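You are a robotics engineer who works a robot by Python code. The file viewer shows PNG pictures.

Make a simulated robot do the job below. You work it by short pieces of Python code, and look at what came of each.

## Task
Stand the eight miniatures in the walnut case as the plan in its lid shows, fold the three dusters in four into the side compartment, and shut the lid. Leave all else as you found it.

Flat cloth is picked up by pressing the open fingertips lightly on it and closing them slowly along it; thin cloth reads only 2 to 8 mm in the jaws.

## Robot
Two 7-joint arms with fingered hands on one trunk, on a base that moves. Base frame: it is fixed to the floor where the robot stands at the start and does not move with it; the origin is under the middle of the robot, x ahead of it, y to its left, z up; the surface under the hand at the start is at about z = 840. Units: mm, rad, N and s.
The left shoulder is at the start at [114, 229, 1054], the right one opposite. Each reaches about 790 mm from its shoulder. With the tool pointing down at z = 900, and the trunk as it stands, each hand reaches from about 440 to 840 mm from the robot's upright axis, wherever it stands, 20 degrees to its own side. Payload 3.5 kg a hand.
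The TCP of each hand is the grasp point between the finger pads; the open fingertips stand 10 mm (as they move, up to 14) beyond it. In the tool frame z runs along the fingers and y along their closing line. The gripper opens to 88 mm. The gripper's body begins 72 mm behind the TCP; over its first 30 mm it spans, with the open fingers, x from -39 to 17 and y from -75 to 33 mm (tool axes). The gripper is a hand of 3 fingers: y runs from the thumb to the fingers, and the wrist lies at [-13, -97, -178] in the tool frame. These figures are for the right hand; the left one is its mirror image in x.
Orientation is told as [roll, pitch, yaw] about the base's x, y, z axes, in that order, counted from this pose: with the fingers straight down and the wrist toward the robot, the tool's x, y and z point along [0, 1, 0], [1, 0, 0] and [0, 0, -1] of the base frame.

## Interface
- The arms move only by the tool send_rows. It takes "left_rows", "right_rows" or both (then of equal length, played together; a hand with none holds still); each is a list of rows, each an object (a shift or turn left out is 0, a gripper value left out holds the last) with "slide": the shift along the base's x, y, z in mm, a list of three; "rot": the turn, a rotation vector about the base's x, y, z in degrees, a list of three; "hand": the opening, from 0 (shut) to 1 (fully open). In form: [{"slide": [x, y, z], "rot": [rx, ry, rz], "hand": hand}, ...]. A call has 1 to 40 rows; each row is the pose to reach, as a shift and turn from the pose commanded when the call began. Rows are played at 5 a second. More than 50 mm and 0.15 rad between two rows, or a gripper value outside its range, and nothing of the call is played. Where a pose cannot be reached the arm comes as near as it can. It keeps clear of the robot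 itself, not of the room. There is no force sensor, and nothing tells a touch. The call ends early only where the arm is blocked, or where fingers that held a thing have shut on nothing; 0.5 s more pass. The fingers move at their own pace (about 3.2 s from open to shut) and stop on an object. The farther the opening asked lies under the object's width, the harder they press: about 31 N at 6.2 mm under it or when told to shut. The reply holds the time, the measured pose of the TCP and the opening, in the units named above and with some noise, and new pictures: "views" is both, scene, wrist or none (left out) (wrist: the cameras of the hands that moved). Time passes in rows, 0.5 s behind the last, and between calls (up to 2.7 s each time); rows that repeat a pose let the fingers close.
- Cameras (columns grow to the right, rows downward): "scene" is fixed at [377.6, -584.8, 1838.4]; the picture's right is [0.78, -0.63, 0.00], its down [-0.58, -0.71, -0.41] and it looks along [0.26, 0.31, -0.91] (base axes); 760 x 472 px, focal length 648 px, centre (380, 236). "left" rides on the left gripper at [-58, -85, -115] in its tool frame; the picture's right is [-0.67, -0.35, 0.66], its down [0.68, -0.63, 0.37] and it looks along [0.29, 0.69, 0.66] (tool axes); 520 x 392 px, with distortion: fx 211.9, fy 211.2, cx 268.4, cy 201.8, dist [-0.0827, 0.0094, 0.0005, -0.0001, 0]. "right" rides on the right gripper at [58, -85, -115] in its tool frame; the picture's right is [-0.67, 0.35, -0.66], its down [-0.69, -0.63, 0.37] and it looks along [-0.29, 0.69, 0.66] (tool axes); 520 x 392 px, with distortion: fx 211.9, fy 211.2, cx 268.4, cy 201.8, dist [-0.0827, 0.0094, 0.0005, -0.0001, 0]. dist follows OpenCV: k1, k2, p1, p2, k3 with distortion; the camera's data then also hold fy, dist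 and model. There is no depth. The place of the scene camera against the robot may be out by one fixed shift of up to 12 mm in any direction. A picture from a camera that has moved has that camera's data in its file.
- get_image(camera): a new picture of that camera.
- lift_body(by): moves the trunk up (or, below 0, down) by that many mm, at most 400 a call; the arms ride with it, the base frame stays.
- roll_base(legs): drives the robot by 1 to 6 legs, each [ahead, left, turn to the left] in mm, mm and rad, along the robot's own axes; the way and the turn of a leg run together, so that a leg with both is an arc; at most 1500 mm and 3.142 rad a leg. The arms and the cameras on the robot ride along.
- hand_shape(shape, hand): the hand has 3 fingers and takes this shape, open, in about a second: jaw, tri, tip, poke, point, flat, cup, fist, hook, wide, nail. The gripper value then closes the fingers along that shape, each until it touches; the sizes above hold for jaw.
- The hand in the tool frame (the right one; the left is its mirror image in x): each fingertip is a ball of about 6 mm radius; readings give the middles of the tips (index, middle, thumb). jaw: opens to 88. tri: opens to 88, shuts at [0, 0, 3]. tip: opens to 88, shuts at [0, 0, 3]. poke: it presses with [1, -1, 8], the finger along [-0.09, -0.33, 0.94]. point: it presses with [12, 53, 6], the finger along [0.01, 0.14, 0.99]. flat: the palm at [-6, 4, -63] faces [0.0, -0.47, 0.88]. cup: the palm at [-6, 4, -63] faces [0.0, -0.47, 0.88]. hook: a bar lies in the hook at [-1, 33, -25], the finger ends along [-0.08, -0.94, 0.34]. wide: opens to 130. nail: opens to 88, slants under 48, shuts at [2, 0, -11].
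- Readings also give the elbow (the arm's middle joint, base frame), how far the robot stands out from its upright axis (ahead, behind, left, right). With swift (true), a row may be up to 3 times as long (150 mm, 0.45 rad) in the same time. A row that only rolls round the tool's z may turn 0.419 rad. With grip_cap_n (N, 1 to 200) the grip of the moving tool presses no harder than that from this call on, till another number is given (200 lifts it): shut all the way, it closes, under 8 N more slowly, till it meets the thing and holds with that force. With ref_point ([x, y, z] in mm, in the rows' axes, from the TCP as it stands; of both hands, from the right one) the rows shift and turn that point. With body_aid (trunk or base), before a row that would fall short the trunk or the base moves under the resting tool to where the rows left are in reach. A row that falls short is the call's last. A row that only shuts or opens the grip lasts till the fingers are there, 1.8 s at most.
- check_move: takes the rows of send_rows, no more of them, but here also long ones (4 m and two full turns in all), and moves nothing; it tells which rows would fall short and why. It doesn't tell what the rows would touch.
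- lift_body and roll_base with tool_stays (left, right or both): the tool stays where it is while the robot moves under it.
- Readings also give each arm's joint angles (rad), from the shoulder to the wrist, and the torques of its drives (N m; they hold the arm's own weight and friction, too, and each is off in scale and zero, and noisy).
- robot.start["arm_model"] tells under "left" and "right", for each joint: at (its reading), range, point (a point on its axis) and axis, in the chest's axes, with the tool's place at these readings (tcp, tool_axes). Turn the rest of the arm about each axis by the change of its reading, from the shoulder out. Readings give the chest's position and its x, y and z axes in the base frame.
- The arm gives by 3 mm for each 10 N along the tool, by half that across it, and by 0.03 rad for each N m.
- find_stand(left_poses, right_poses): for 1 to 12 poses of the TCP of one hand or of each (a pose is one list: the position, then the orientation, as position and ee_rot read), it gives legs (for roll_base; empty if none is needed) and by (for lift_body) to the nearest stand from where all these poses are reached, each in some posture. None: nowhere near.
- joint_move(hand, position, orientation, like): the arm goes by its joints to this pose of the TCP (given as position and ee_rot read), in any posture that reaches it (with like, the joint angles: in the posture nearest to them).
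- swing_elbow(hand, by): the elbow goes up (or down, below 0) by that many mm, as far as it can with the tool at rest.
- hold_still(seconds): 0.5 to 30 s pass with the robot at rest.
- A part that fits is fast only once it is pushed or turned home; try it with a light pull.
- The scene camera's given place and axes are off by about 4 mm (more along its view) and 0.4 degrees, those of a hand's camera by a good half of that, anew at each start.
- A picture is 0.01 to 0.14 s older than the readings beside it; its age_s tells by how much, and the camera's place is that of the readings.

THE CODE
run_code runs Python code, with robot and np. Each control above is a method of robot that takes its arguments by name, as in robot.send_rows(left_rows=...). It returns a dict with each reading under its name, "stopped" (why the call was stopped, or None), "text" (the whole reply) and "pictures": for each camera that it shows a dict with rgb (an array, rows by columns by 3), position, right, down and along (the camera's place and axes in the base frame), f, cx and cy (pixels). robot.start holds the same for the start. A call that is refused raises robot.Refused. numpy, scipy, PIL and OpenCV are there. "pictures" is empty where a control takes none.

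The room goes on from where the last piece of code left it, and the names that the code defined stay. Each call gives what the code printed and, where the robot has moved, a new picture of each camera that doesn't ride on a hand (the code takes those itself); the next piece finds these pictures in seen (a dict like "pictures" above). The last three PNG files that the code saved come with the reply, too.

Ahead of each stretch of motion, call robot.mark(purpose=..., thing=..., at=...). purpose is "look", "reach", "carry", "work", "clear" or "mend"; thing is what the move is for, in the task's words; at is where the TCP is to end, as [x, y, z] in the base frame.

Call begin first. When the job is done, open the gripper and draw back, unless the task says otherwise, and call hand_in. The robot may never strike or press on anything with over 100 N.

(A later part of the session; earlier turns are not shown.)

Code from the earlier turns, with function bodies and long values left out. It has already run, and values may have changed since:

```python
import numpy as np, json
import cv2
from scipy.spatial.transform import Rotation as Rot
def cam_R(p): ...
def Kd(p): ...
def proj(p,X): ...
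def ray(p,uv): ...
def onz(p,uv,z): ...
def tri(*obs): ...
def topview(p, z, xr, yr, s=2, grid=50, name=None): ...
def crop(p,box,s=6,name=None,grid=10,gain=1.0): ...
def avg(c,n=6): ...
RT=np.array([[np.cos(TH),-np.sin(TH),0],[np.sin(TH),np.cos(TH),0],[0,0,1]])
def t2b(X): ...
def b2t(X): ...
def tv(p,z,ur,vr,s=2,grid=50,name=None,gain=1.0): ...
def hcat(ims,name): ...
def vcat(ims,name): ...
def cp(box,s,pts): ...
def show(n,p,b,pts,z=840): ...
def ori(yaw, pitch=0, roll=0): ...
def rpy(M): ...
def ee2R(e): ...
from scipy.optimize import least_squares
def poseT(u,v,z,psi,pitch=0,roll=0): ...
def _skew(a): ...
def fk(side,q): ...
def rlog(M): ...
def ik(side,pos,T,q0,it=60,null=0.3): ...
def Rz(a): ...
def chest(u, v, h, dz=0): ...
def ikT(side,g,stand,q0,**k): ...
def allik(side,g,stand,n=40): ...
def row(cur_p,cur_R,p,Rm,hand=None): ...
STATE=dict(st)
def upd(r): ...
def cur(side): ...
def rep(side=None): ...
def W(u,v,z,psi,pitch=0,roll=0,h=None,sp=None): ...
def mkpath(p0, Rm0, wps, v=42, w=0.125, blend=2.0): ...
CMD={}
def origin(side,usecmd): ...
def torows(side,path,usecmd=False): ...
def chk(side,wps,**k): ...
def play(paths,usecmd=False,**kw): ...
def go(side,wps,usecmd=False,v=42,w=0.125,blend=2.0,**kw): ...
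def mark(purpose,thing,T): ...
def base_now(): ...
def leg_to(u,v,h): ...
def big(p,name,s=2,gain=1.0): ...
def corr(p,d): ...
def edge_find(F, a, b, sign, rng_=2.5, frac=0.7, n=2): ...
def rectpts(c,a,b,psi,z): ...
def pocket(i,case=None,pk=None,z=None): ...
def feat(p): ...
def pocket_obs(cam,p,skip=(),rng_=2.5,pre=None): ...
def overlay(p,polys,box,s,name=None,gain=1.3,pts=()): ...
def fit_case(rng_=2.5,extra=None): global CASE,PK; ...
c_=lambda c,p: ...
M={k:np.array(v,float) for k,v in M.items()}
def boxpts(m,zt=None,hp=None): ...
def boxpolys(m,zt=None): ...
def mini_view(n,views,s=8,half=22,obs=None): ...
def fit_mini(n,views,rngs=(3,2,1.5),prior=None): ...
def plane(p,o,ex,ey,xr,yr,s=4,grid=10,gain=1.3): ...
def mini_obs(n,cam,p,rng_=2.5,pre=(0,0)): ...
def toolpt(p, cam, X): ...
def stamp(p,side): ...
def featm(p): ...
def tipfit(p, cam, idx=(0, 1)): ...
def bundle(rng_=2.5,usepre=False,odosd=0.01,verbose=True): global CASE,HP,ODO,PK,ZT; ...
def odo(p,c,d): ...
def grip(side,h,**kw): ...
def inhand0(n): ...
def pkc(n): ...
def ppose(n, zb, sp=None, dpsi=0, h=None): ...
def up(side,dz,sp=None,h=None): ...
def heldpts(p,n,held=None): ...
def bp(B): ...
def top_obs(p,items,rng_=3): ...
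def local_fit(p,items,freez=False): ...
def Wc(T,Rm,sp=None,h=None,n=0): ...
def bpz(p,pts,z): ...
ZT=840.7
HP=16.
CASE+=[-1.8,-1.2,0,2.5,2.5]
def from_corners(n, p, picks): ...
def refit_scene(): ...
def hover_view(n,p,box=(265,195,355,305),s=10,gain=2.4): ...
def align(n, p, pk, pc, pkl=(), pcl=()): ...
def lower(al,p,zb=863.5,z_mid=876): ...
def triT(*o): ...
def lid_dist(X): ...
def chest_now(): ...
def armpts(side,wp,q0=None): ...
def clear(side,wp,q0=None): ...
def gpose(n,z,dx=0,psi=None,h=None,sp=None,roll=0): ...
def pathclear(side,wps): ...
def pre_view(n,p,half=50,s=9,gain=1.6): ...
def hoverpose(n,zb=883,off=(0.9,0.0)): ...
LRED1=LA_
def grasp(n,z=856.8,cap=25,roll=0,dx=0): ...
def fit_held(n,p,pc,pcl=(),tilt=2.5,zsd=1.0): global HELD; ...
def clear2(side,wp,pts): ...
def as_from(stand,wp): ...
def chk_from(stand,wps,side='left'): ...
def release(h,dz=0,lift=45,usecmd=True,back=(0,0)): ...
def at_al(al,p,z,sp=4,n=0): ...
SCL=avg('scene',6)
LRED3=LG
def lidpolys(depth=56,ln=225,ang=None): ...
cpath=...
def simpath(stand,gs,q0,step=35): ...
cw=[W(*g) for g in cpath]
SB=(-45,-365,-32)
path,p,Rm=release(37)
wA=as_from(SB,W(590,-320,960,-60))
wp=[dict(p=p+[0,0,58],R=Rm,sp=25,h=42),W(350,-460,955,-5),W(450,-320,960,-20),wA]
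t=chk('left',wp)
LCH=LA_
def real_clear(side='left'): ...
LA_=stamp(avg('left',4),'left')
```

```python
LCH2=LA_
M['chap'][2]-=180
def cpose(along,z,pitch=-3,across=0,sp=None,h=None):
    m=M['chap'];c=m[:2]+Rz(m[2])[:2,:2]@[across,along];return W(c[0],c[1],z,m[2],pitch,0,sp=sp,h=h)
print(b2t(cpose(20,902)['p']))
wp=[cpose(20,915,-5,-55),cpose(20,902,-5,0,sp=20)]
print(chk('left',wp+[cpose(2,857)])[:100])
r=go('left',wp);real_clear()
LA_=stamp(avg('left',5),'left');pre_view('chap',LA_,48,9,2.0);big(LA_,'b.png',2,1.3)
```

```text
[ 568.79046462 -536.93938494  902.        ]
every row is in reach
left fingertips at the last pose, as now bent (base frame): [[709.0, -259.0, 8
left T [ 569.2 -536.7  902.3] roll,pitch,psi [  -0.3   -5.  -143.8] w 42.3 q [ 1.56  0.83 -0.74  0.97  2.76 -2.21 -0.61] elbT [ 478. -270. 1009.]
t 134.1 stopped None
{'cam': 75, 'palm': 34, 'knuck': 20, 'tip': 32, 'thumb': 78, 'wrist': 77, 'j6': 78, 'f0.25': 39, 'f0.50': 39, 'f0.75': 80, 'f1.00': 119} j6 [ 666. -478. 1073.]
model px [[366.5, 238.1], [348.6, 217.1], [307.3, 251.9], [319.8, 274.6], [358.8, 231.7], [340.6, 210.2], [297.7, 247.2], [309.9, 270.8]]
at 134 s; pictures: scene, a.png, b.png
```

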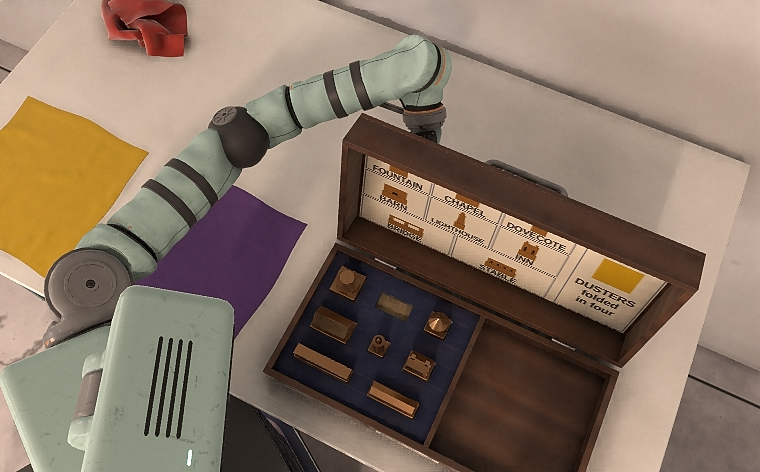

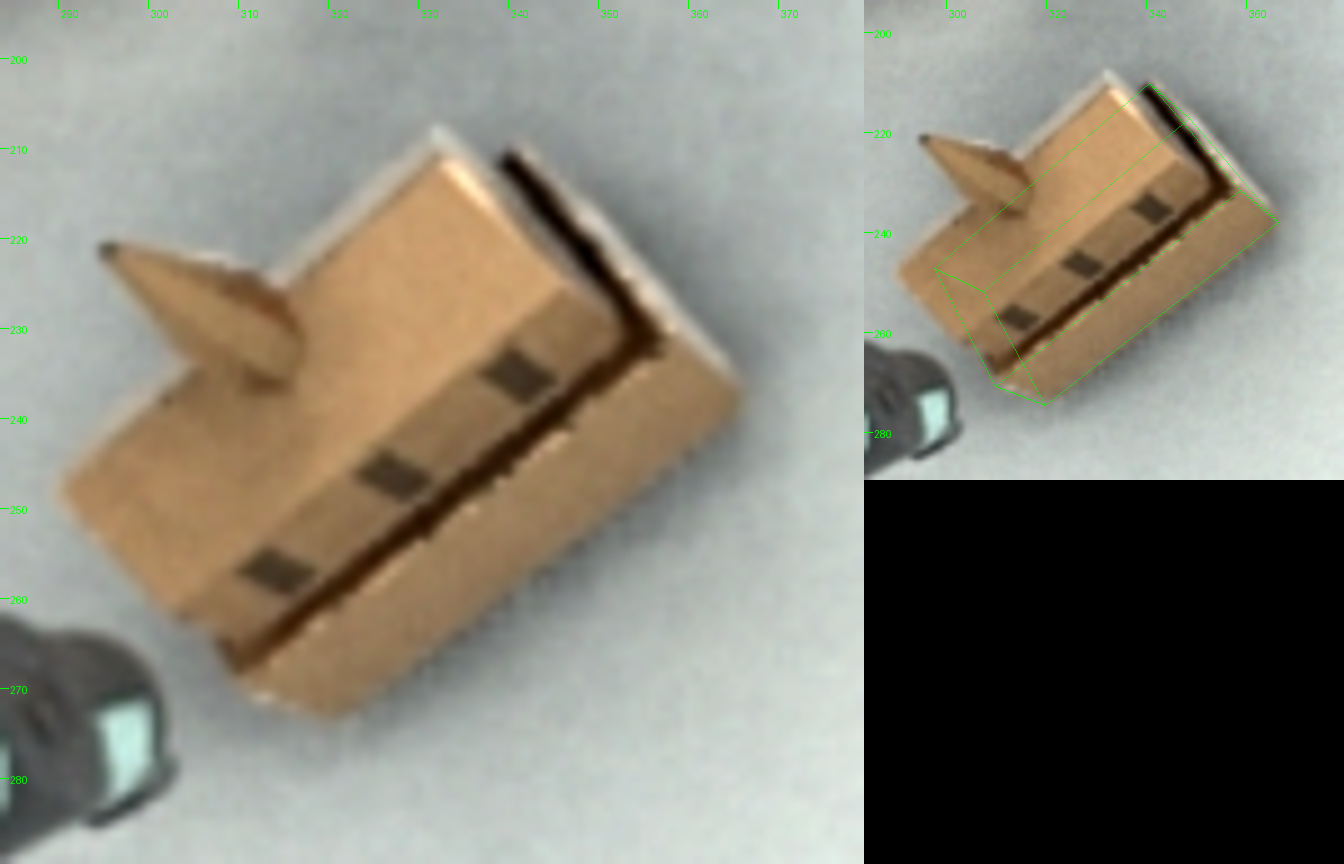

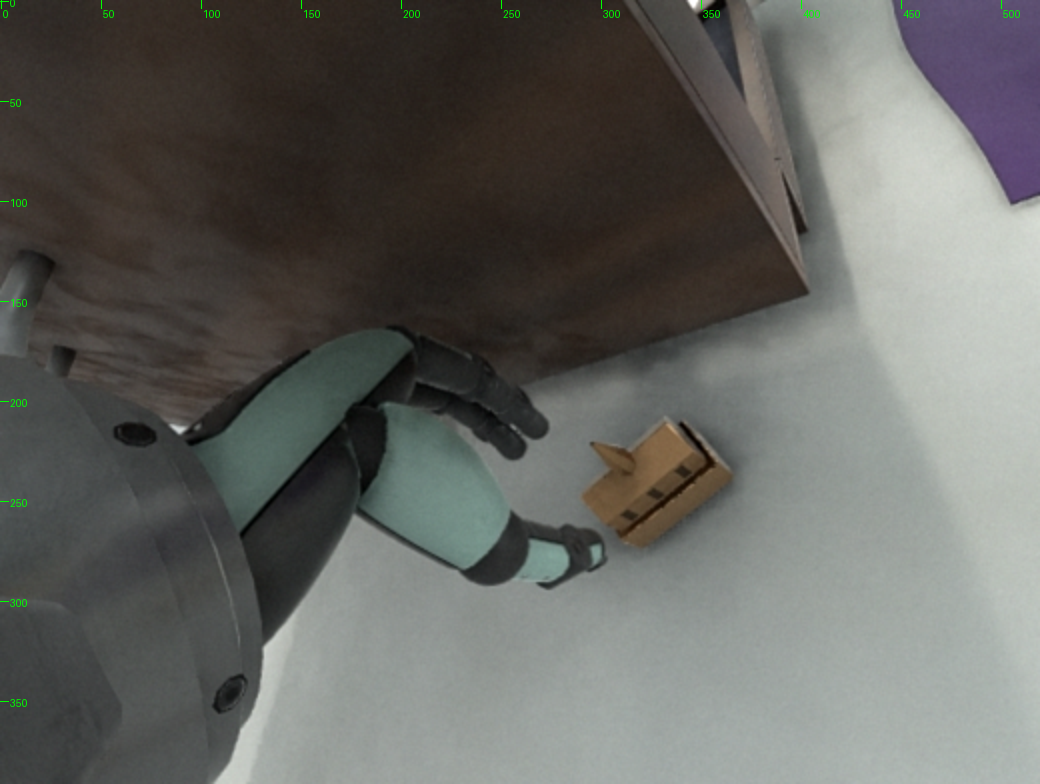

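```python
LHANDLE=LA_
from_corners('chap',LA_,{0:(366.5,237.5),3:(320.6,273.8),5:(340.5,209.5),4:(358.7,231),7:(310.5,270.2)})
g=cpose(-0.3,856.3,-2,0.3,sp=15);print(clear2('left',g,armpts('left',g)[3]))
r=go('left',[cpose(8,880,-4,0,sp=18),g],blend=1.5);real_clear()
r=grip('left',0,grip_cap_n=12);rep('left');print(STATE['left_fingertips'])
LG=stamp(avg('left',4),'left');pre_view('chap',LG,48,8,2.0)
```

```text
chap [ 556.5 -520.6 -143.8   26.3   51.5] res [ 0.1 -0.3 -0.5  0.3  0.1  0.   0.3 -0.2 -0.2  0.1]
{'cam': 70, 'palm': 26, 'knuck': 15, 'tip': 31, 'thumb': 41, 'wrist': 66, 'j6': 68, 'f0.25': 35, 'f0.50': 45, 'f0.75': 81, 'f1.00': 60}
left T [ 555.6 -520.5  855.7] roll,pitch,psi [-1.000e-01 -1.900e+00 -1.442e+02] w 42.3 q [ 1.41  0.87 -0.71  1.16  2.62 -2.1  -0.65] elbT [ 475. -242.  977.]
t 135.5 stopped None
{'cam': 70, 'palm': 26, 'knuck': 14, 'tip': 31, 'thumb': 40, 'wrist': 65, 'j6': 66, 'f0.25': 37, 'f0.50': 55, 'f0.75': 102, 'f1.00': 88} j6 [ 645. -468. 1032.]
left T [ 555.8 -520.1  855.7] roll,pitch,psi [-1.000e-01 -1.900e+00 -1.442e+02] w 22.3 q [ 1.41  0.87 -0.71  1.16  2.62 -2.1  -0.65] elbT [ 475. -242.  977.]
t 137.0 stopped None
[[-4.6, 17.4, 3.6], [10.1, 16.4, 3.7], [0.0, -18.8, 2.4]]
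model px [[318.7, 236.1], [302.0, 212.0], [259.1, 252.2], [269.5, 278.5], [306.5, 229.4], [290.0, 204.4], [245.5, 247.7], [255.0, 275.3]]
at 137 s; pictures: scene, a.png
```

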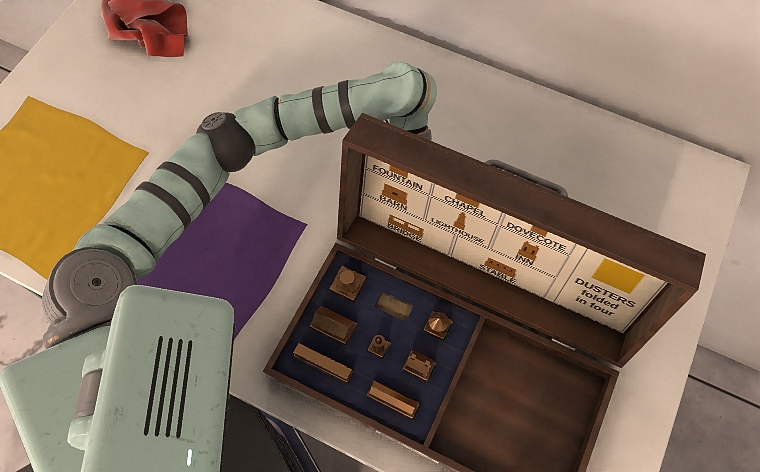

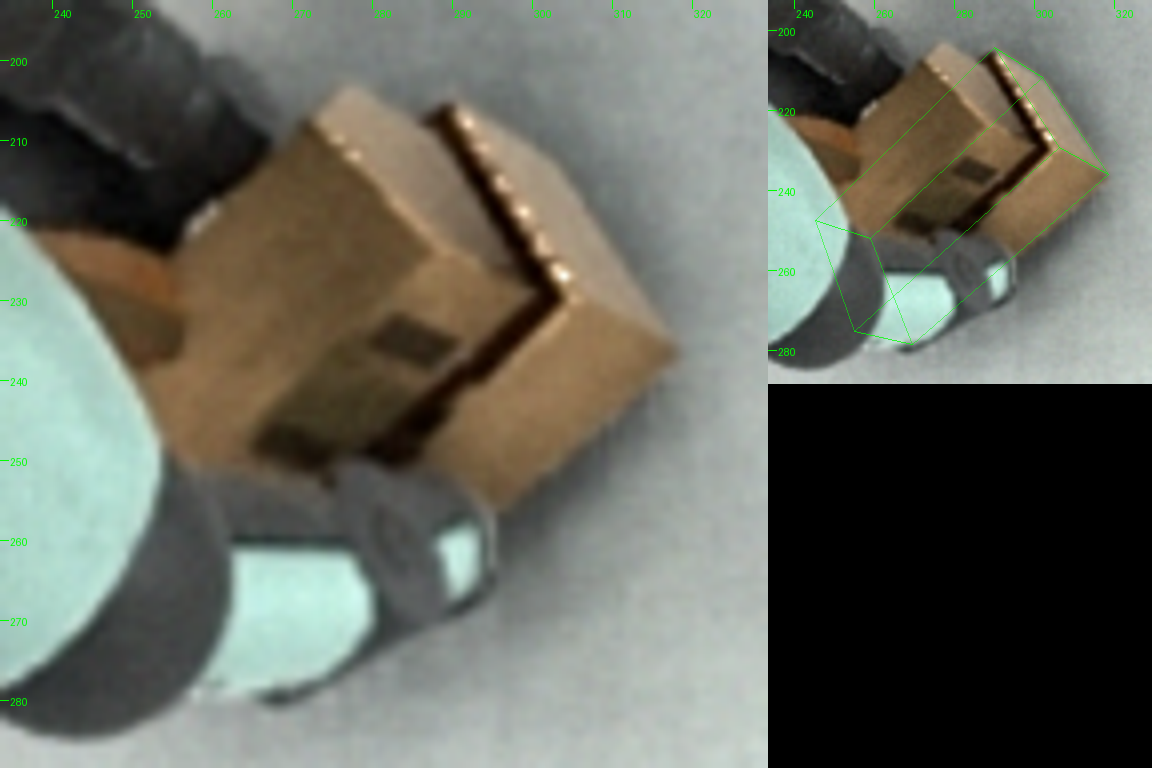

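```python
HELD=inhand0('chap')
fit_held('chap',LG,{0:(318.6,236.2),4:(305.8,229.2),5:(289.8,204.5)},[(0,3,(296,256.3))],tilt=1,zsd=.3)
tgt=hoverpose('chap',881,(1.0,0.4))
p,Rm=cur('left')
out=[dict(p=p+t2b([5,0,14]),R=Rm,sp=12),W(610,-490,895,-140,-3,sp=30),W(640,-400,925,-110,-2),W(590,-320,950,-60,-2)]
for mid in ([W(470,-340,955,-25,-2),W(395,-440,950,-8,-2)],[W(520,-290,960,-15,-2),W(395,-410,950,0,-2)],[W(520,-290,1000,-30,-2),W(395,-410,1000,-20,-2)]):
    wp=out+mid+[dict(tgt,p=tgt['p']+t2b([0,20,42])),dict(tgt,sp=18)]
    print(chk('left',wp+[ppose('chap',865)]).split('\n')[0][:250])
```

```text
in hand: change [ 0.04 -0.39 -0.02 -0.47  0.78  0.45] res [-0.  -0.1  0.2  0.1 -0.1  0.1  0.2] t [ 0.9 -1.3 15. ]
left hand would fall short: row 7, 8, 9 (row 7: joint 2 at its end (1 is at the shoulder); short by 98.0 mm and 0.105 rad; another posture of the arm reaches the last pose; with body_aid the robot looks for a place from which the rows are in reach)
left hand would fall short: row 7, 8, 9 (row 7: joint 2 at its end (1 is at the shoulder); short by 111.0 mm and 0.017 rad; another posture of the arm reaches the last pose; with body_aid the robot looks for a place from which the rows are in reach)
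left hand would fall short: row 7, 8, 9 (row 7: joint 2 at its end (1 is at the shoulder); short by 91.0 mm and 0.192 rad; another posture of the arm reaches the last pose; with body_aid the robot looks for a place from which the rows are in reach)
at 137 s; pictures: scene
```

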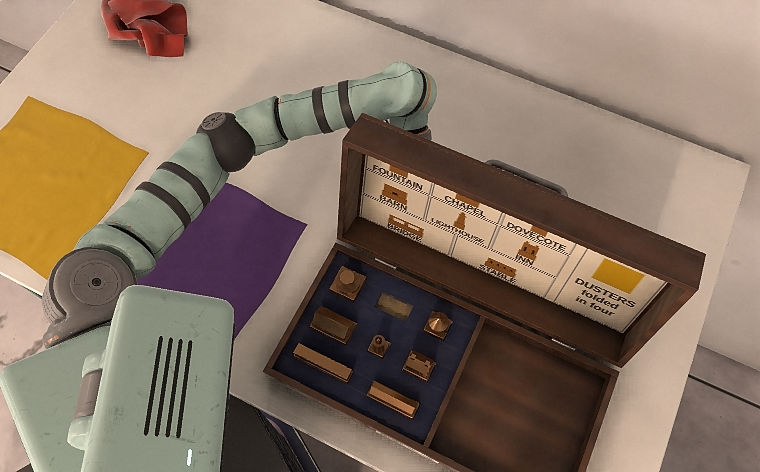

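```python
mark('carry','chapel',b2t(ppose('chap',865)['p']))
r=go('left',out[:3]+[W(580,-310,955,-50,-2)]);real_clear();print(STATE['left_fingertips'])
fin=[W(480,-320,955,-15,-2),W(395,-420,950,-3,-2),dict(tgt,p=tgt['p']+t2b([0,20,42])),dict(tgt,sp=18),ppose('chap',865)]
print(chk('left',fin).split('\n')[0][:250])
for stand in [(-105,-380,-15),(-150,-350,-10),(-120,-330,-10)]:print(stand,chk_from(stand,fin))
```

```text
left T [ 580.6 -310.1  955.8] roll,pitch,psi [  0.4  -2.2 -50. ] w 20.2 q [ 0.83  2.09 -0.51  2.01  2.17 -0.86  0.33] elbT [ 332.   -6. 1162.]
t 141.0 stopped None
{'cam': 157, 'palm': 125, 'knuck': 125, 'tip': 135, 'thumb': 140, 'wrist': 171, 'j6': 184, 'f0.25': 238, 'f0.50': 257, 'f0.75': 265, 'f1.00': 272} j6 [ 521. -220. 1131.]
[[-4.8, 16.3, 3.8], [10.1, 16.4, 3.7], [0.5, -17.6, 3.2]]
left hand would fall short: row 3, 4, 5 (row 3: joint 2 at its end (1 is at the shoulder); short by 104.0 mm and 0.017 rad; another posture of the arm reaches the last pose; with body_aid the robot looks for a place from which the rows are in reach)
(-105, -380, -15) ok
(-150, -350, -10) ok
(-120, -330, -10) ok
at 141 s; pictures: scene
```

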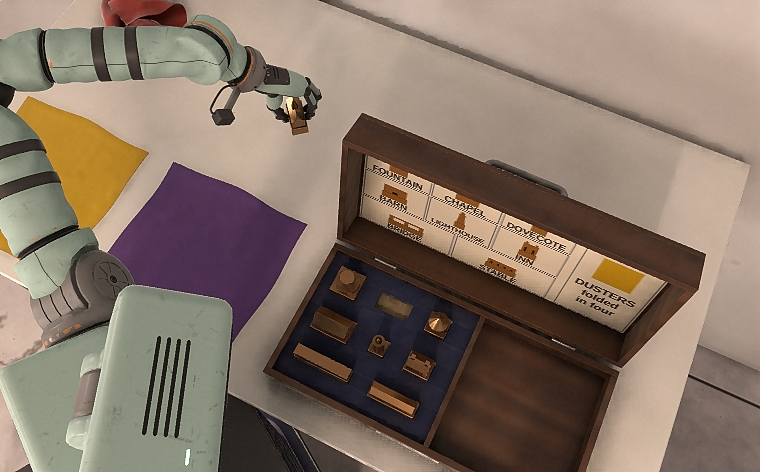

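```python
hcat([crop(LRED1,(250,50,380,160),6,None,20,1.7),crop(LRED3,(215,35,385,175),5,None,20,1.7)],'a.png')
tv(c_('scene',SCL),ZT+2,(130,830),(-460,290),1.8,50,'b.png',1.3)
```

```text
at 141 s; pictures: a.png, b.png
```

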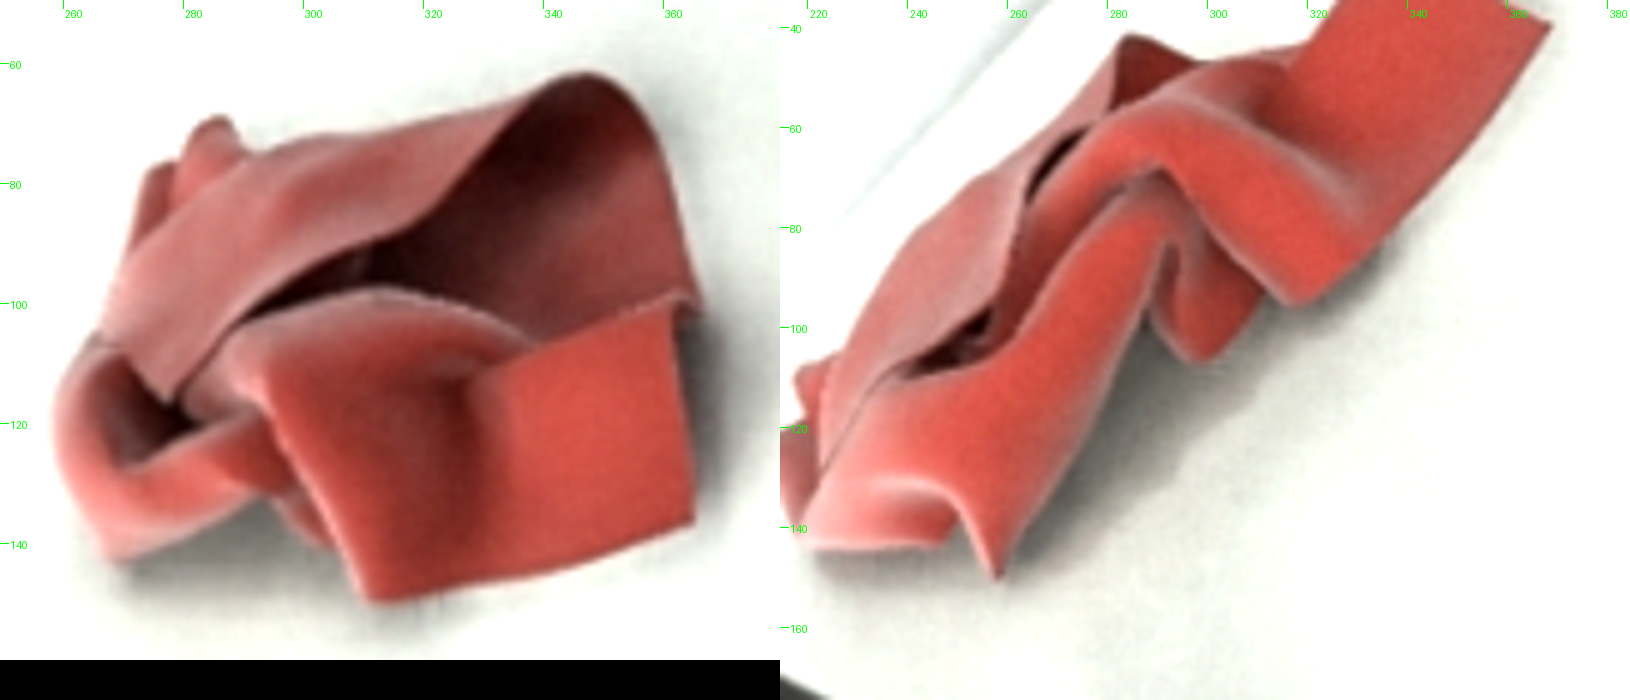

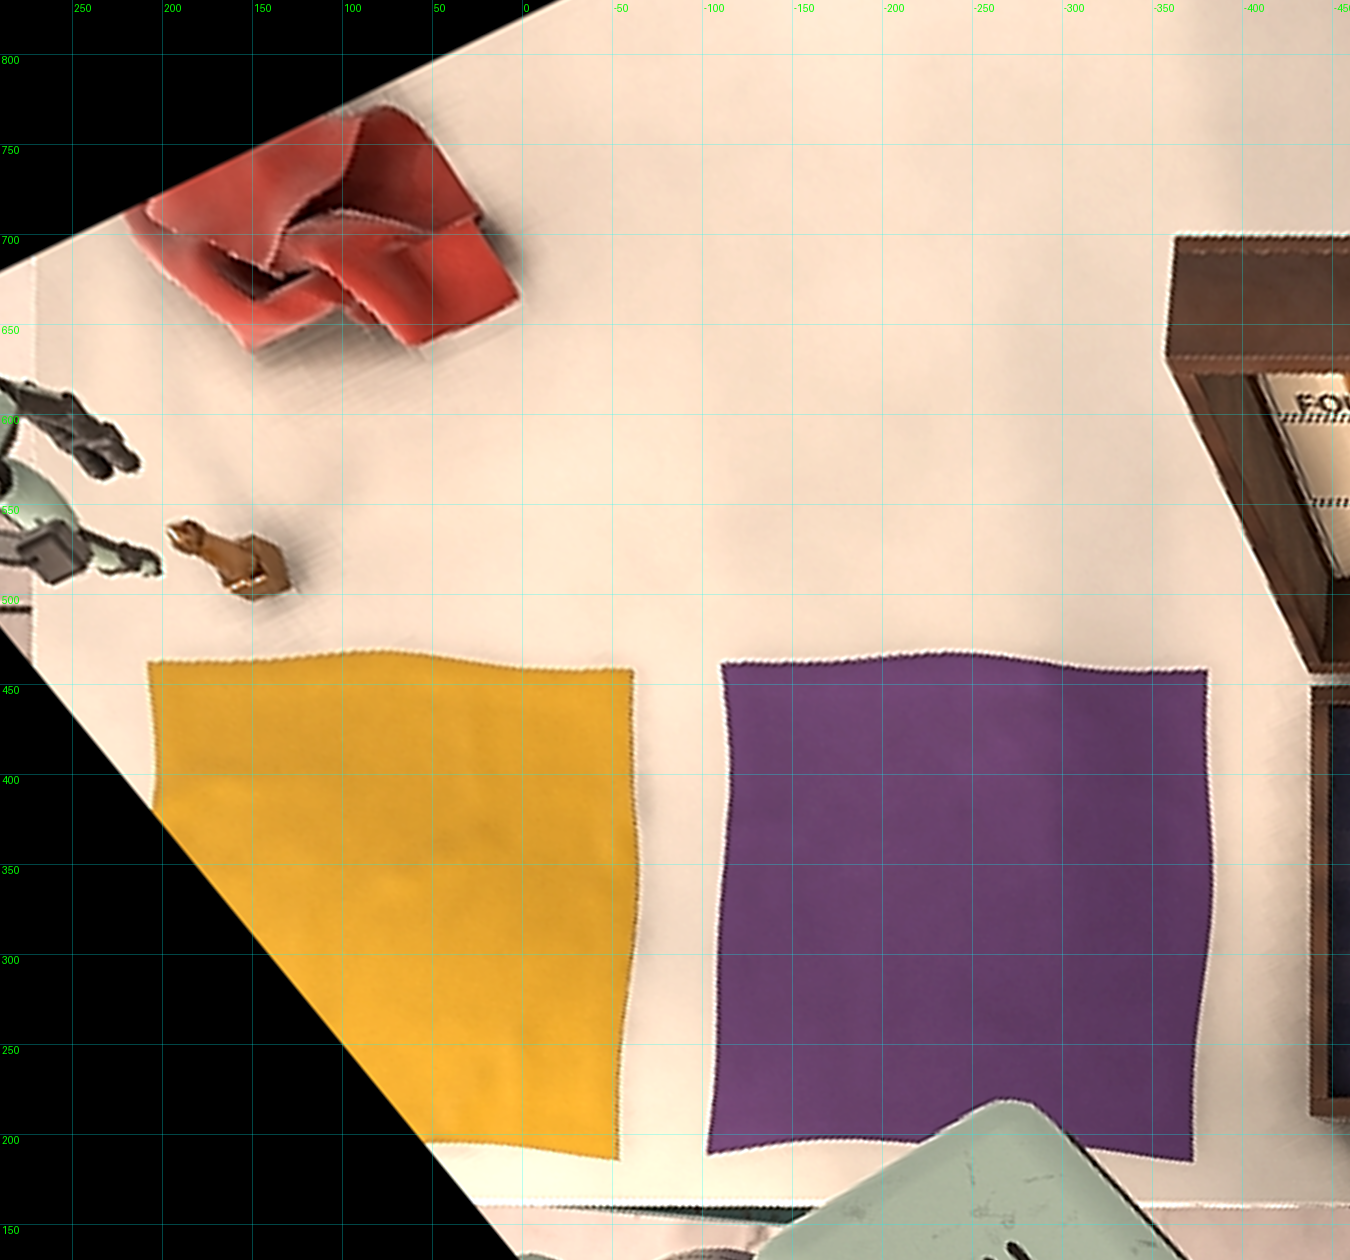

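```python
r=upd(robot.roll_base(legs=[leg_to(-135,-360,-12)],tool_stays='left'));CMD.clear();print(base_now());rep('left')
wp=[W(480,-325,955,-22,-2),W(392,-425,950,-4,-2),dict(tgt,p=tgt['p']+t2b([0,20,42])),dict(tgt,sp=18)]
t=chk('left',wp+[ppose('chap',865)]);print(t[:200]);pathclear('left',wp)
if t.startswith('every'):
    r=go('left',wp);print(STATE['left_fingertips'])
    LH=stamp(avg('left',6),'left');hover_view('chap',LH,(250,190,340,295),9,2.8)
```

```text
(np.float64(-138.07478034183896), np.float64(-359.75314457771304), np.float64(-12.39492850712189))
left T [ 581.5 -314.3  954.4] roll,pitch,psi [  0.5  -2.  -50.1] w 20.2 q [ 1.54  0.97 -0.68  1.3   1.85 -1.56  0.39] elbT [ 316.  -55. 1023.]
t 144.4 stopped None
every row is in reach
left fingertips at the last pose, as now bent (base frame): [[608.0, -360.0, 878.0], [602.0, -345.0, 879.0], [575.0, -369.0, 877.0]]
lid room {'cam': 130, 'palm': 54, 'knuck': 16, 'tip': 14, 'wrist': 122, 'j6': 137, 'fore0.3': 146, 'fore0.7': 160, 'fore1.0': 208} ik err 0.1 margin 0.5
left T [ 384.  -577.7  896.6] roll,pitch,psi [ 0.5 -2.7 -1. ] w 20.2 q [ 1.99  0.34 -1.32  1.49  1.71 -2.08  2.44] elbT [ 309. -277. 1076.]
t 148.1 stopped None
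[[-4.8, 15.7, 2.9], [9.3, 16.8, 3.4], [-0.2, -19.0, 2.5]]
model pocket px [[326.6, 241.5], [308.3, 215.8], [265.0, 256.6], [276.6, 284.6]]
model piece px [[318.2, 237.6], [301.6, 213.5], [259.0, 254.0], [269.3, 280.4], [305.6, 230.9], [289.3, 205.9], [245.2, 249.5], [254.6, 277.2]]
at 148 s; pictures: scene, a.png
```

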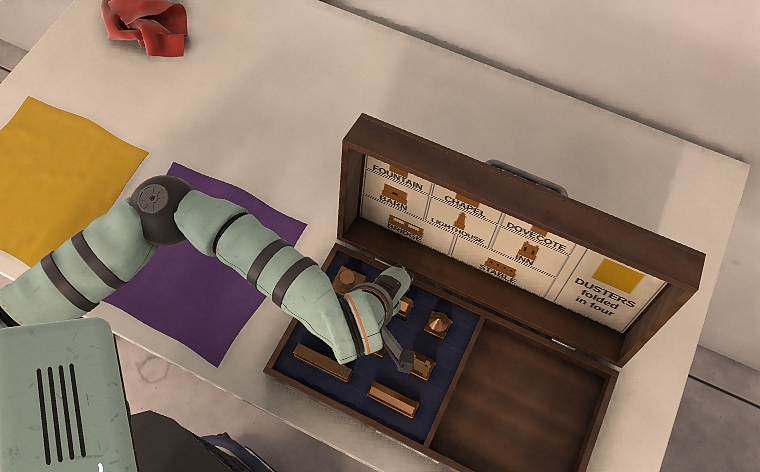

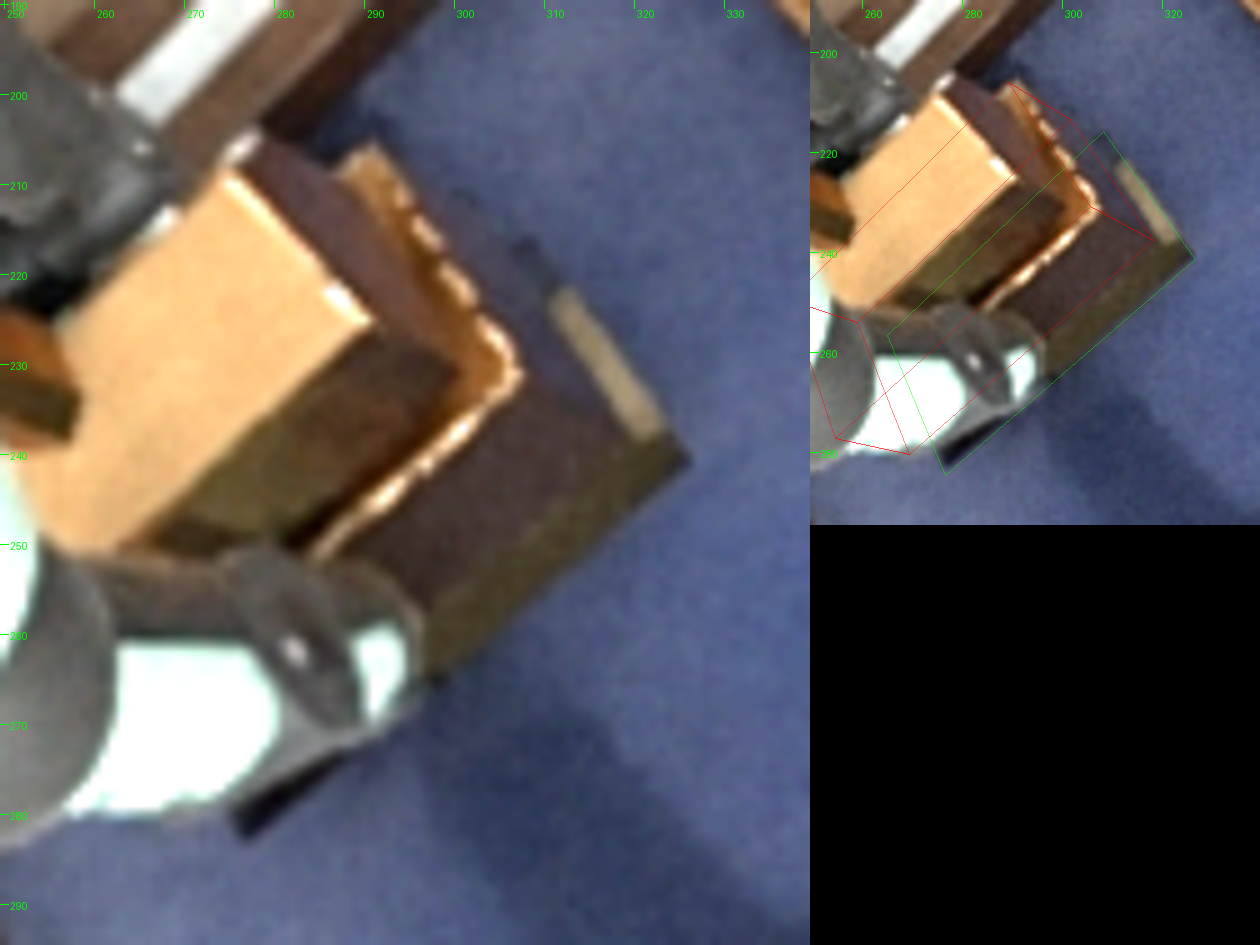

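```python
fit_held('chap',LH,{0:(319.8,238),4:(307.6,231.2),5:(291,205.2)},[(0,1,(310.7,224.3)),(0,3,(297,257))],tilt=1,zsd=.6)
al=align('chap',LH,{0:(326.3,240.8),1:(308.3,215.7),3:(276.7,283.2)},{0:(319.8,238),5:(291,205.2)},pcl=[(0,1,(310.7,224.3)),(0,3,(297,257))])
lower(al,LH,866)
LI=stamp(avg('left',4),'left');hover_view('chap',LI,(250,190,340,295),7,2.8)
```

```text
in hand: change [-1.12 -0.45 -0.18  0.28 -0.47 -1.12] res [ 0.  -0.1 -0.2 -0.   0.2  0.2  0.1  0. ] t [-0.2 -1.7 14.8]
pocket [ 3.8392e+02 -5.7671e+02 -2.2000e-01  2.8290e+01  5.3570e+01] res [-0.  -0.   0.  -0.2 -0.   0.2 -0.2 -0.2 -0.1] 
piece [ 383.05 -577.77] -1.29 dx [ 0.05  0.03 -0.05] res [-0.1 -0.1  0.1  0.2  0.   0.1 -0. ]
shift [0.87 1.05] turn 1.07
want [ 384.9 -576.7  880.8]
left T [ 384.6 -576.9  883.8] roll,pitch,psi [ 0.6 -2.6 -0.1] w 20.7 q [ 1.97  0.33 -1.34  1.49  1.7  -2.07  2.46] elbT [ 310. -277. 1069.]
t 149.2 stopped None
[[-4.8, 15.7, 2.9], [9.6, 15.6, 3.0], [-1.1, -17.9, 3.0]]
model pocket px [[319.0, 236.9], [300.9, 209.9], [255.8, 252.6], [266.6, 282.0]]
model piece px [[319.9, 237.6], [303.4, 212.9], [259.9, 252.9], [270.1, 279.6], [307.6, 230.9], [291.3, 205.3], [246.2, 248.3], [255.5, 276.4]]
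at 149 s; pictures: scene, a.png
```

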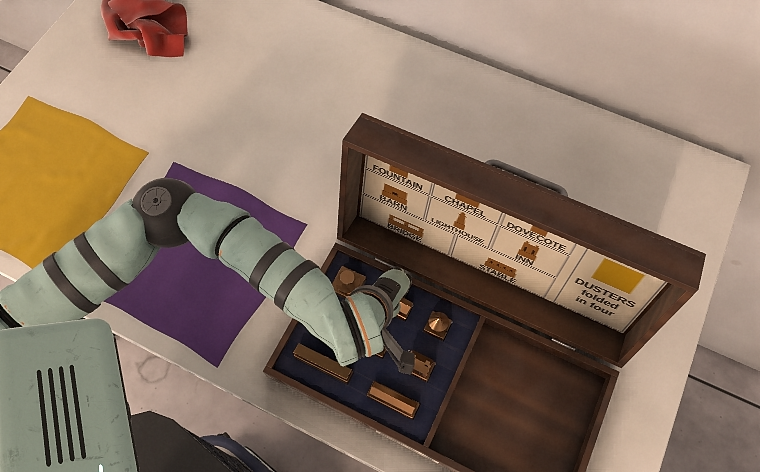

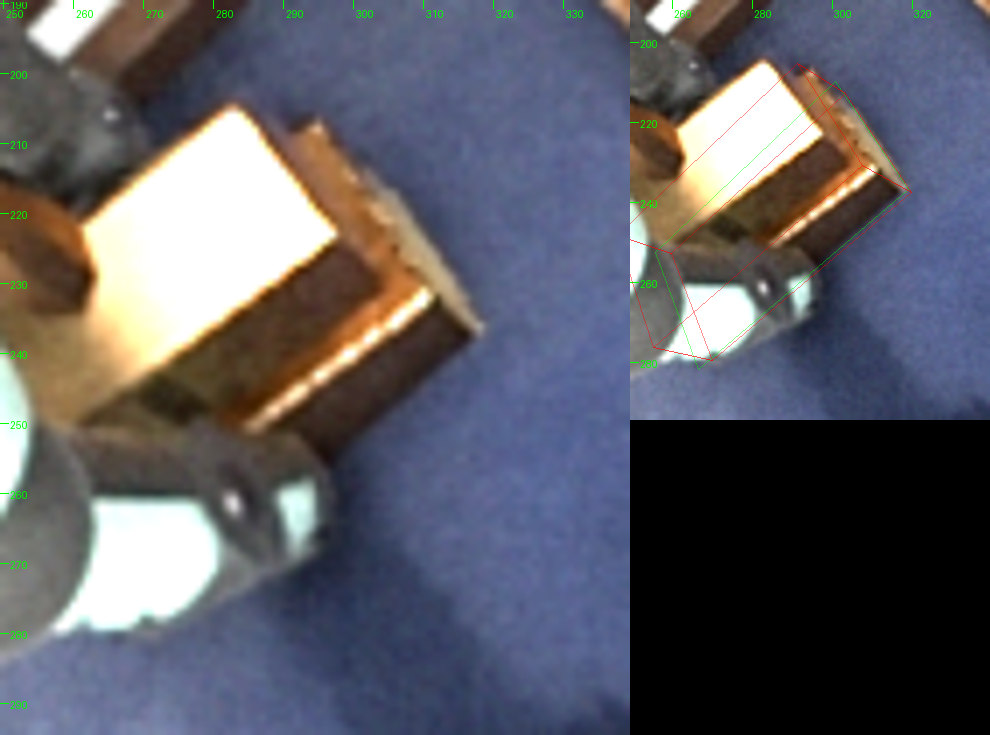

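```python
LI=stamp(avg('left',6),'left')
# ridge end and eave corner, located from the earlier level picture
def heldX(p,X,held=None):
    t,Rr=HELD if held is None else held;return (np.atleast_2d(X)@Rr.T+t)@p['tR'].T+p['tp']
def locate(p,uv,x0,free):
    def f(y):
        X=np.array(x0,float);X[free]=y;return proj(c_('left',p),heldX(p,X))[0]-uv
    X=np.array(x0,float);X[free]=least_squares(f,X[free]).x;return X
ridge=locate(LH,(275,207.7),[0,-23,40],[1,2]);eave=locate(LH,(291,225),[-11,ridge[1],30],[0,2]);print(ridge,eave)
B=boxpts(np.r_[0,0,0,M['chap'][3:]],0,HP);t0,R0_=HELD
def f(x):
    h=(t0+x[:3],R0_@cv2.Rodrigues(np.radians(x[3:]))[0]);uv=proj(c_('left',LI),heldX(LI,[B[4],B[5],ridge,eave,B[7],B[0]],h))
    tt=uv[4]-uv[0];tt/=np.linalg.norm(tt);t2=uv[5]-uv[0];t2/=np.linalg.norm(t2)
    piv=np.array([0,0,12.5]);dp=h[0]+h[1]@piv-(t0+R0_@piv)
    return np.r_[(uv[:4]-[(311.3,231.3),(295,206.3),(283,204),(297.7,222.8)]).ravel()/.4,(np.array((286,250.3))-uv[0])@[tt[1],-tt[0]]/.4,(np.array((317.3,236.8))-uv[0])@[t2[1],-t2[0]]/.5,dp/1.5,x[3:]/[10,3,3]]
o=least_squares(f,np.zeros(6));print(o.x.round(1),o.fun.round(1));HT=(t0+o.x[:3],R0_@cv2.Rodrigues(np.radians(o.x[3:]))[0])
print(heldpts(LI,'chap',HT)[:4].round(1));print(pocket(1).round(1),bpz(LI,[(318.6,236.5)],CASE[3]))
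```

```text
[  0.         -23.33241108  38.97353587] [-11.33450165 -23.33241108  29.8546902 ]
[ 1.1 -0.6 -0.7  8.5  1.   0.6] [ 0.4 -0.1 -0.1  0.1  0.3  0.7 -0.4 -0.3  0.4 -0.1 -0.5 -0.2 -0.4  0.9
  0.3  0.2]
[[ 369.9 -601.4  865.7]
 [ 396.2 -601.3  865.5]
 [ 396.  -550.4  873.6]
 [ 369.7 -550.5  873.8]]
[[ 369.1 -603.4  872.1]
 [ 397.8 -603.4  872.1]
 [ 397.8 -549.4  872.1]
 [ 369.1 -549.4  872.1]] [[369.5, -603.3]]
at 149 s; pictures: none, as the robot has not moved
```

```python
mark('mend','chapel',[385,-578,882])
p,Rm=CMD['left'];pT=b2t(p);print(pT)
Rr=RT@Rot.from_euler('x',-5,degrees=True).as_matrix()@RT.T
r=go('left',[Wc([pT[0],pT[1]-0.3,885],Rm,4),Wc([pT[0],pT[1]-1.6,885],Rm,1.5),Wc([pT[0],pT[1]-0.3,882],Rr@Rm,2,n=2)],usecmd=True,blend=0.3);print(STATE['left_fingertips'])
LI=stamp(avg('left',4),'left');hover_view('chap',LI,(250,190,340,295),7,2.8)
```

```text
[ 384.88782943 -576.65234608  880.83687238]
left T [ 384.5 -576.1  883.5] roll,pitch,psi [-4.6 -2.5  0.4] w 20.7 q [ 1.94  0.37 -1.32  1.56  1.63 -2.01  2.5 ] elbT [ 316. -262. 1064.]
t 150.6 stopped None
[[-4.8, 15.7, 2.9], [8.7, 17.4, 3.1], [-1.1, -17.9, 3.0]]
model pocket px [[320.0, 238.1], [302.1, 211.0], [253.3, 251.5], [263.7, 281.2]]
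model piece px [[319.8, 237.7], [303.3, 212.9], [259.8, 252.8], [269.9, 279.5], [307.4, 231.0], [291.2, 205.3], [246.1, 248.2], [255.3, 276.3]]
at 151 s; pictures: scene, a.png
```

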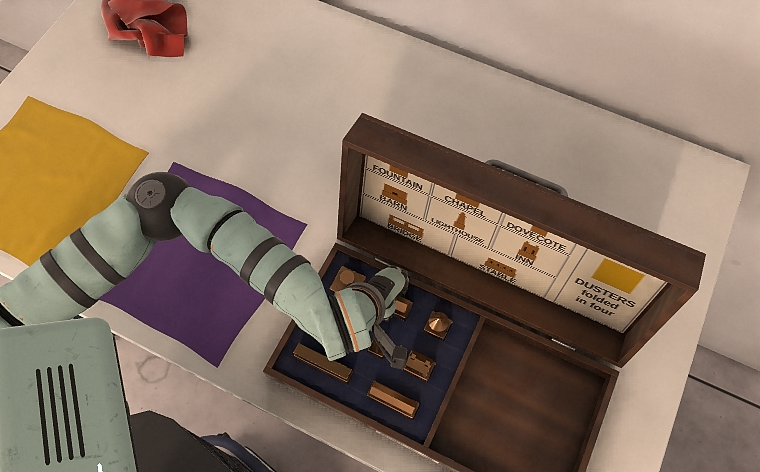

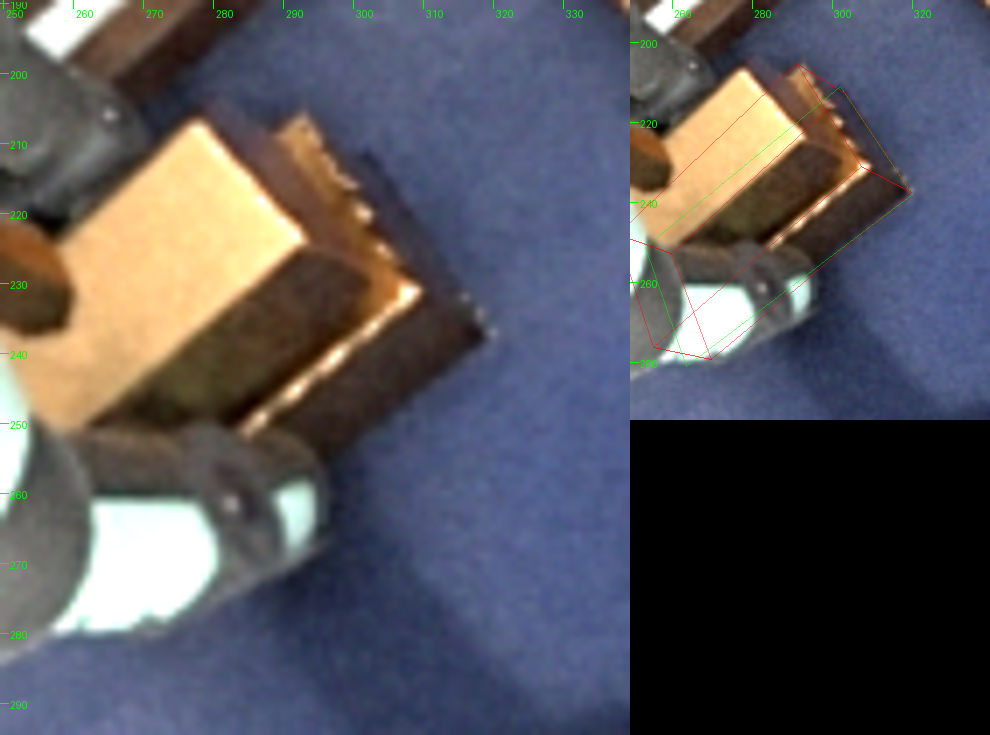

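```python
mark('clear','chapel',[380,-570,945])
path,p,Rm=release(39)
r=play({'left':path},True);LJ=stamp(avg('left',5),'left');rep('left')
m=np.r_[383.7,-576.8,-0.2,26.3,51.5]
hcat([crop(LJ,(240,190,340,295),8,None,10,2.8),overlay(c_('left',LJ),[pocket(1),(boxpts(m,CASE[4])[4:],(255,0,0,150))],(240,190,340,295),6,None,2.8)],'a.png')
```

```text
left T [ 384.6 -575.6  883.5] roll,pitch,psi [-4.5 -2.4  0.4] w 40.5 q [ 1.94  0.37 -1.32  1.56  1.63 -2.01  2.49] elbT [ 316. -262. 1064.]
t 152.3 stopped None
at 152 s; pictures: scene, a.png
```

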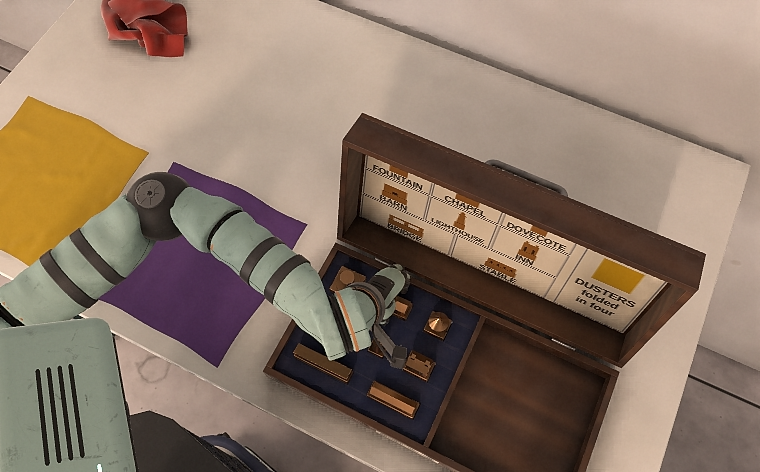

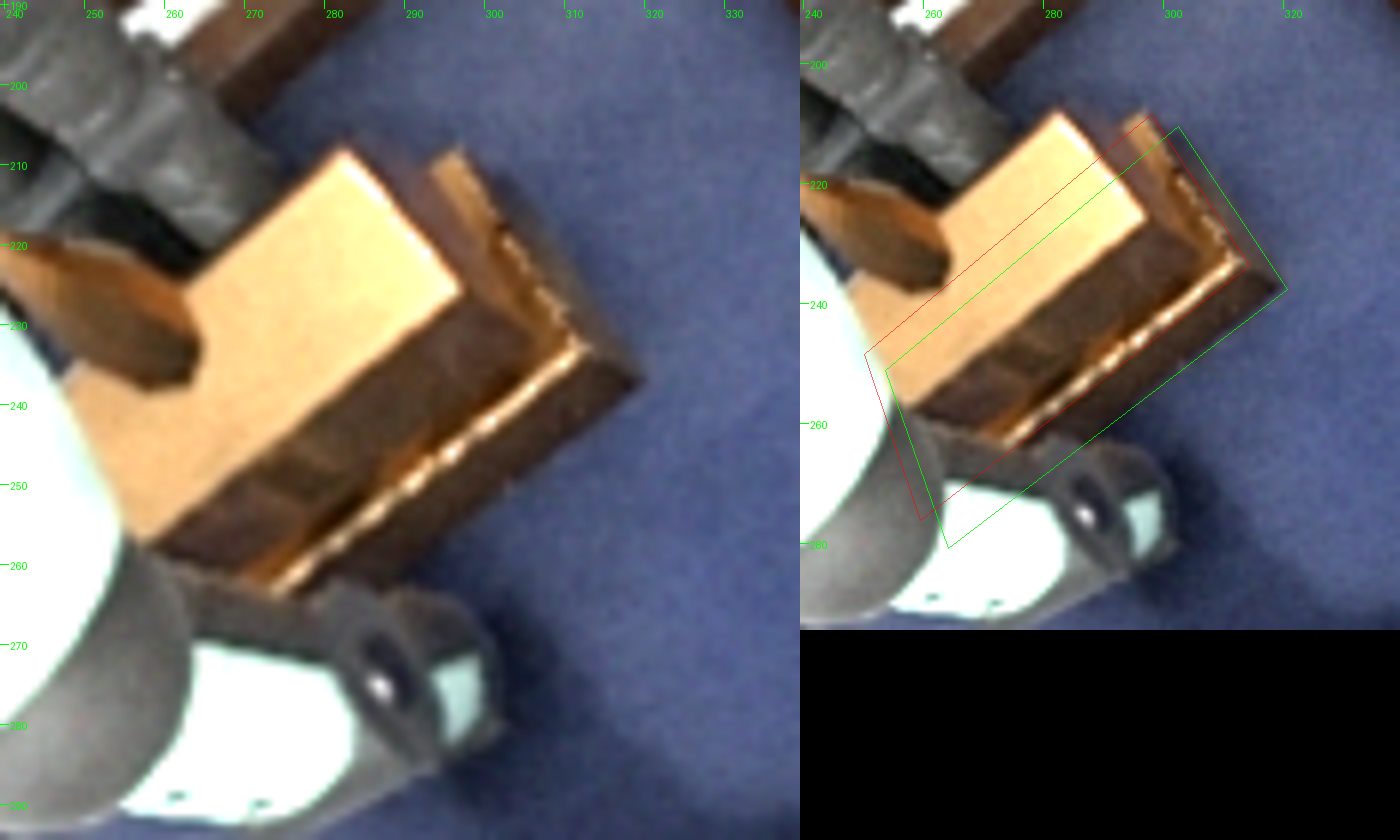

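```python
def chk2(stand,wl,wr):
    rows={}
    for s,w in (('left',wl),('right',wr)):
        if w:
            p0,Rm0=cur(s);rows[s+'_rows']=[row(p0,Rm0,x['p'],x['R']) for x in [as_from(stand,y) if stand else y for y in w]]
    t=robot.check_move(**rows)['text'];return 'ok' if t.startswith('every') else ' | '.join(l[:170] for l in t.split('\n') if 'short' in l)
def foldpts(v): return [W(380,v,960,0),W(426,v,890,0),W(426,v,850,0),W(385,v,925,0,-10),W(305,v,920,0,-20),W(255,v,862,0,-25)]
for stand in [(-260,-250,0),(-230,-270,0),(-260,-300,0),(-290,-270,0)]:
    print(stand,chk2(stand,foldpts(-133),foldpts(-358)))
    print('   fold2',chk2(stand,None,foldpts(-358)+[W(270,-300,950,45),W(270,-140,890,90),W(270,-140,850,90),W(270,-240,930,90,-15),W(270,-350,865,90,-25),W(270,-260,900,90),W(270,-260,852,90),W(270,-300,1030,70),W(350,-810,1030,0),W(260,-810,865,0,-10)]))
for q,m,pts in allik('right',(426,-358,850,0),(-260,-250,0),25):print(q.round(2),round(m,2),pts[3].round(0))
```

```text
(-260, -250, 0) right hand would fall short: row 1, 2, 3, 4, 5, 6 (row 1: joint 7 at its end (1 is at the shoulder); short by 390.0 mm and 0.0 rad; another posture of the arm reaches the
   fold2 right hand would fall short: row 1, 2, 3, 4, 5, 6, 7, 8, 9, 10, 11, 12, 13, 14, 15 (row 1: joint 7 at its end (1 is at the shoulder); short by 390.0 mm and 0.0 rad; anoth
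(-230, -270, 0) left hand would fall short: row 6 (row 6: joint 4 at its end (1 is at the shoulder); short by 16.0 mm and 0.017 rad; the last pose is in reach with the trunk moved by 50. | right hand would fall short: row 1, 2, 3, 4, 5, 6 (row 1: joint 7 at its end (1 is at the shoulder); short by 392.0 mm and 0.0 rad; another posture of the arm reaches the
   fold2 right hand would fall short: row 1, 2, 3, 4, 5, 6, 7, 8, 9, 10, 11, 12, 13, 14, 15 (row 1: joint 7 at its end (1 is at the shoulder); short by 392.0 mm and 0.0 rad; anoth
(-260, -300, 0) right hand would fall short: row 1, 2, 3, 4, 5, 6 (row 1: joint 1, 7 at its end (1 is at the shoulder); short by 422.0 mm and 0.0 rad; another posture of the arm reaches 
   fold2 right hand would fall short: row 1, 2, 3, 4, 5, 6, 7, 8, 9, 10, 11, 12, 13, 14, 15, 16 (row 1: joint 1, 7 at its end (1 is at the shoulder); short by 422.0 mm and 0.0 rad
(-290, -270, 0) right hand would fall short: row 1, 2, 3, 4, 5, 6 (row 1: joint 7 at its end (1 is at the shoulder); short by 417.0 mm and 0.0 rad; another posture of the arm reaches the
   fold2 right hand would fall short: row 1, 2, 3, 4, 5, 6, 7, 8, 9, 10, 11, 12, 13, 14, 15 (row 1: joint 7 at its end (1 is at the shoulder); short by 417.0 mm and 0.0 rad; anoth
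[ 1.63  0.81 -1.15  1.44  1.39 -1.5   1.48] 1.08 [ 143. -590. 1017.]
[ 2.06  0.84 -1.84  1.44 -2.13  1.03 -2.17] 0.72 [ 141. -567. 1120.]
[ 1.23  0.04  0.1   1.42  0.58 -2.05  0.89] 0.44 [ 104. -432.  860.]
[ 1.27 -0.16  0.36  1.42  2.13  1.98  2.49] 0.24 [  92. -380.  866.]
at 152 s; pictures: scene
```

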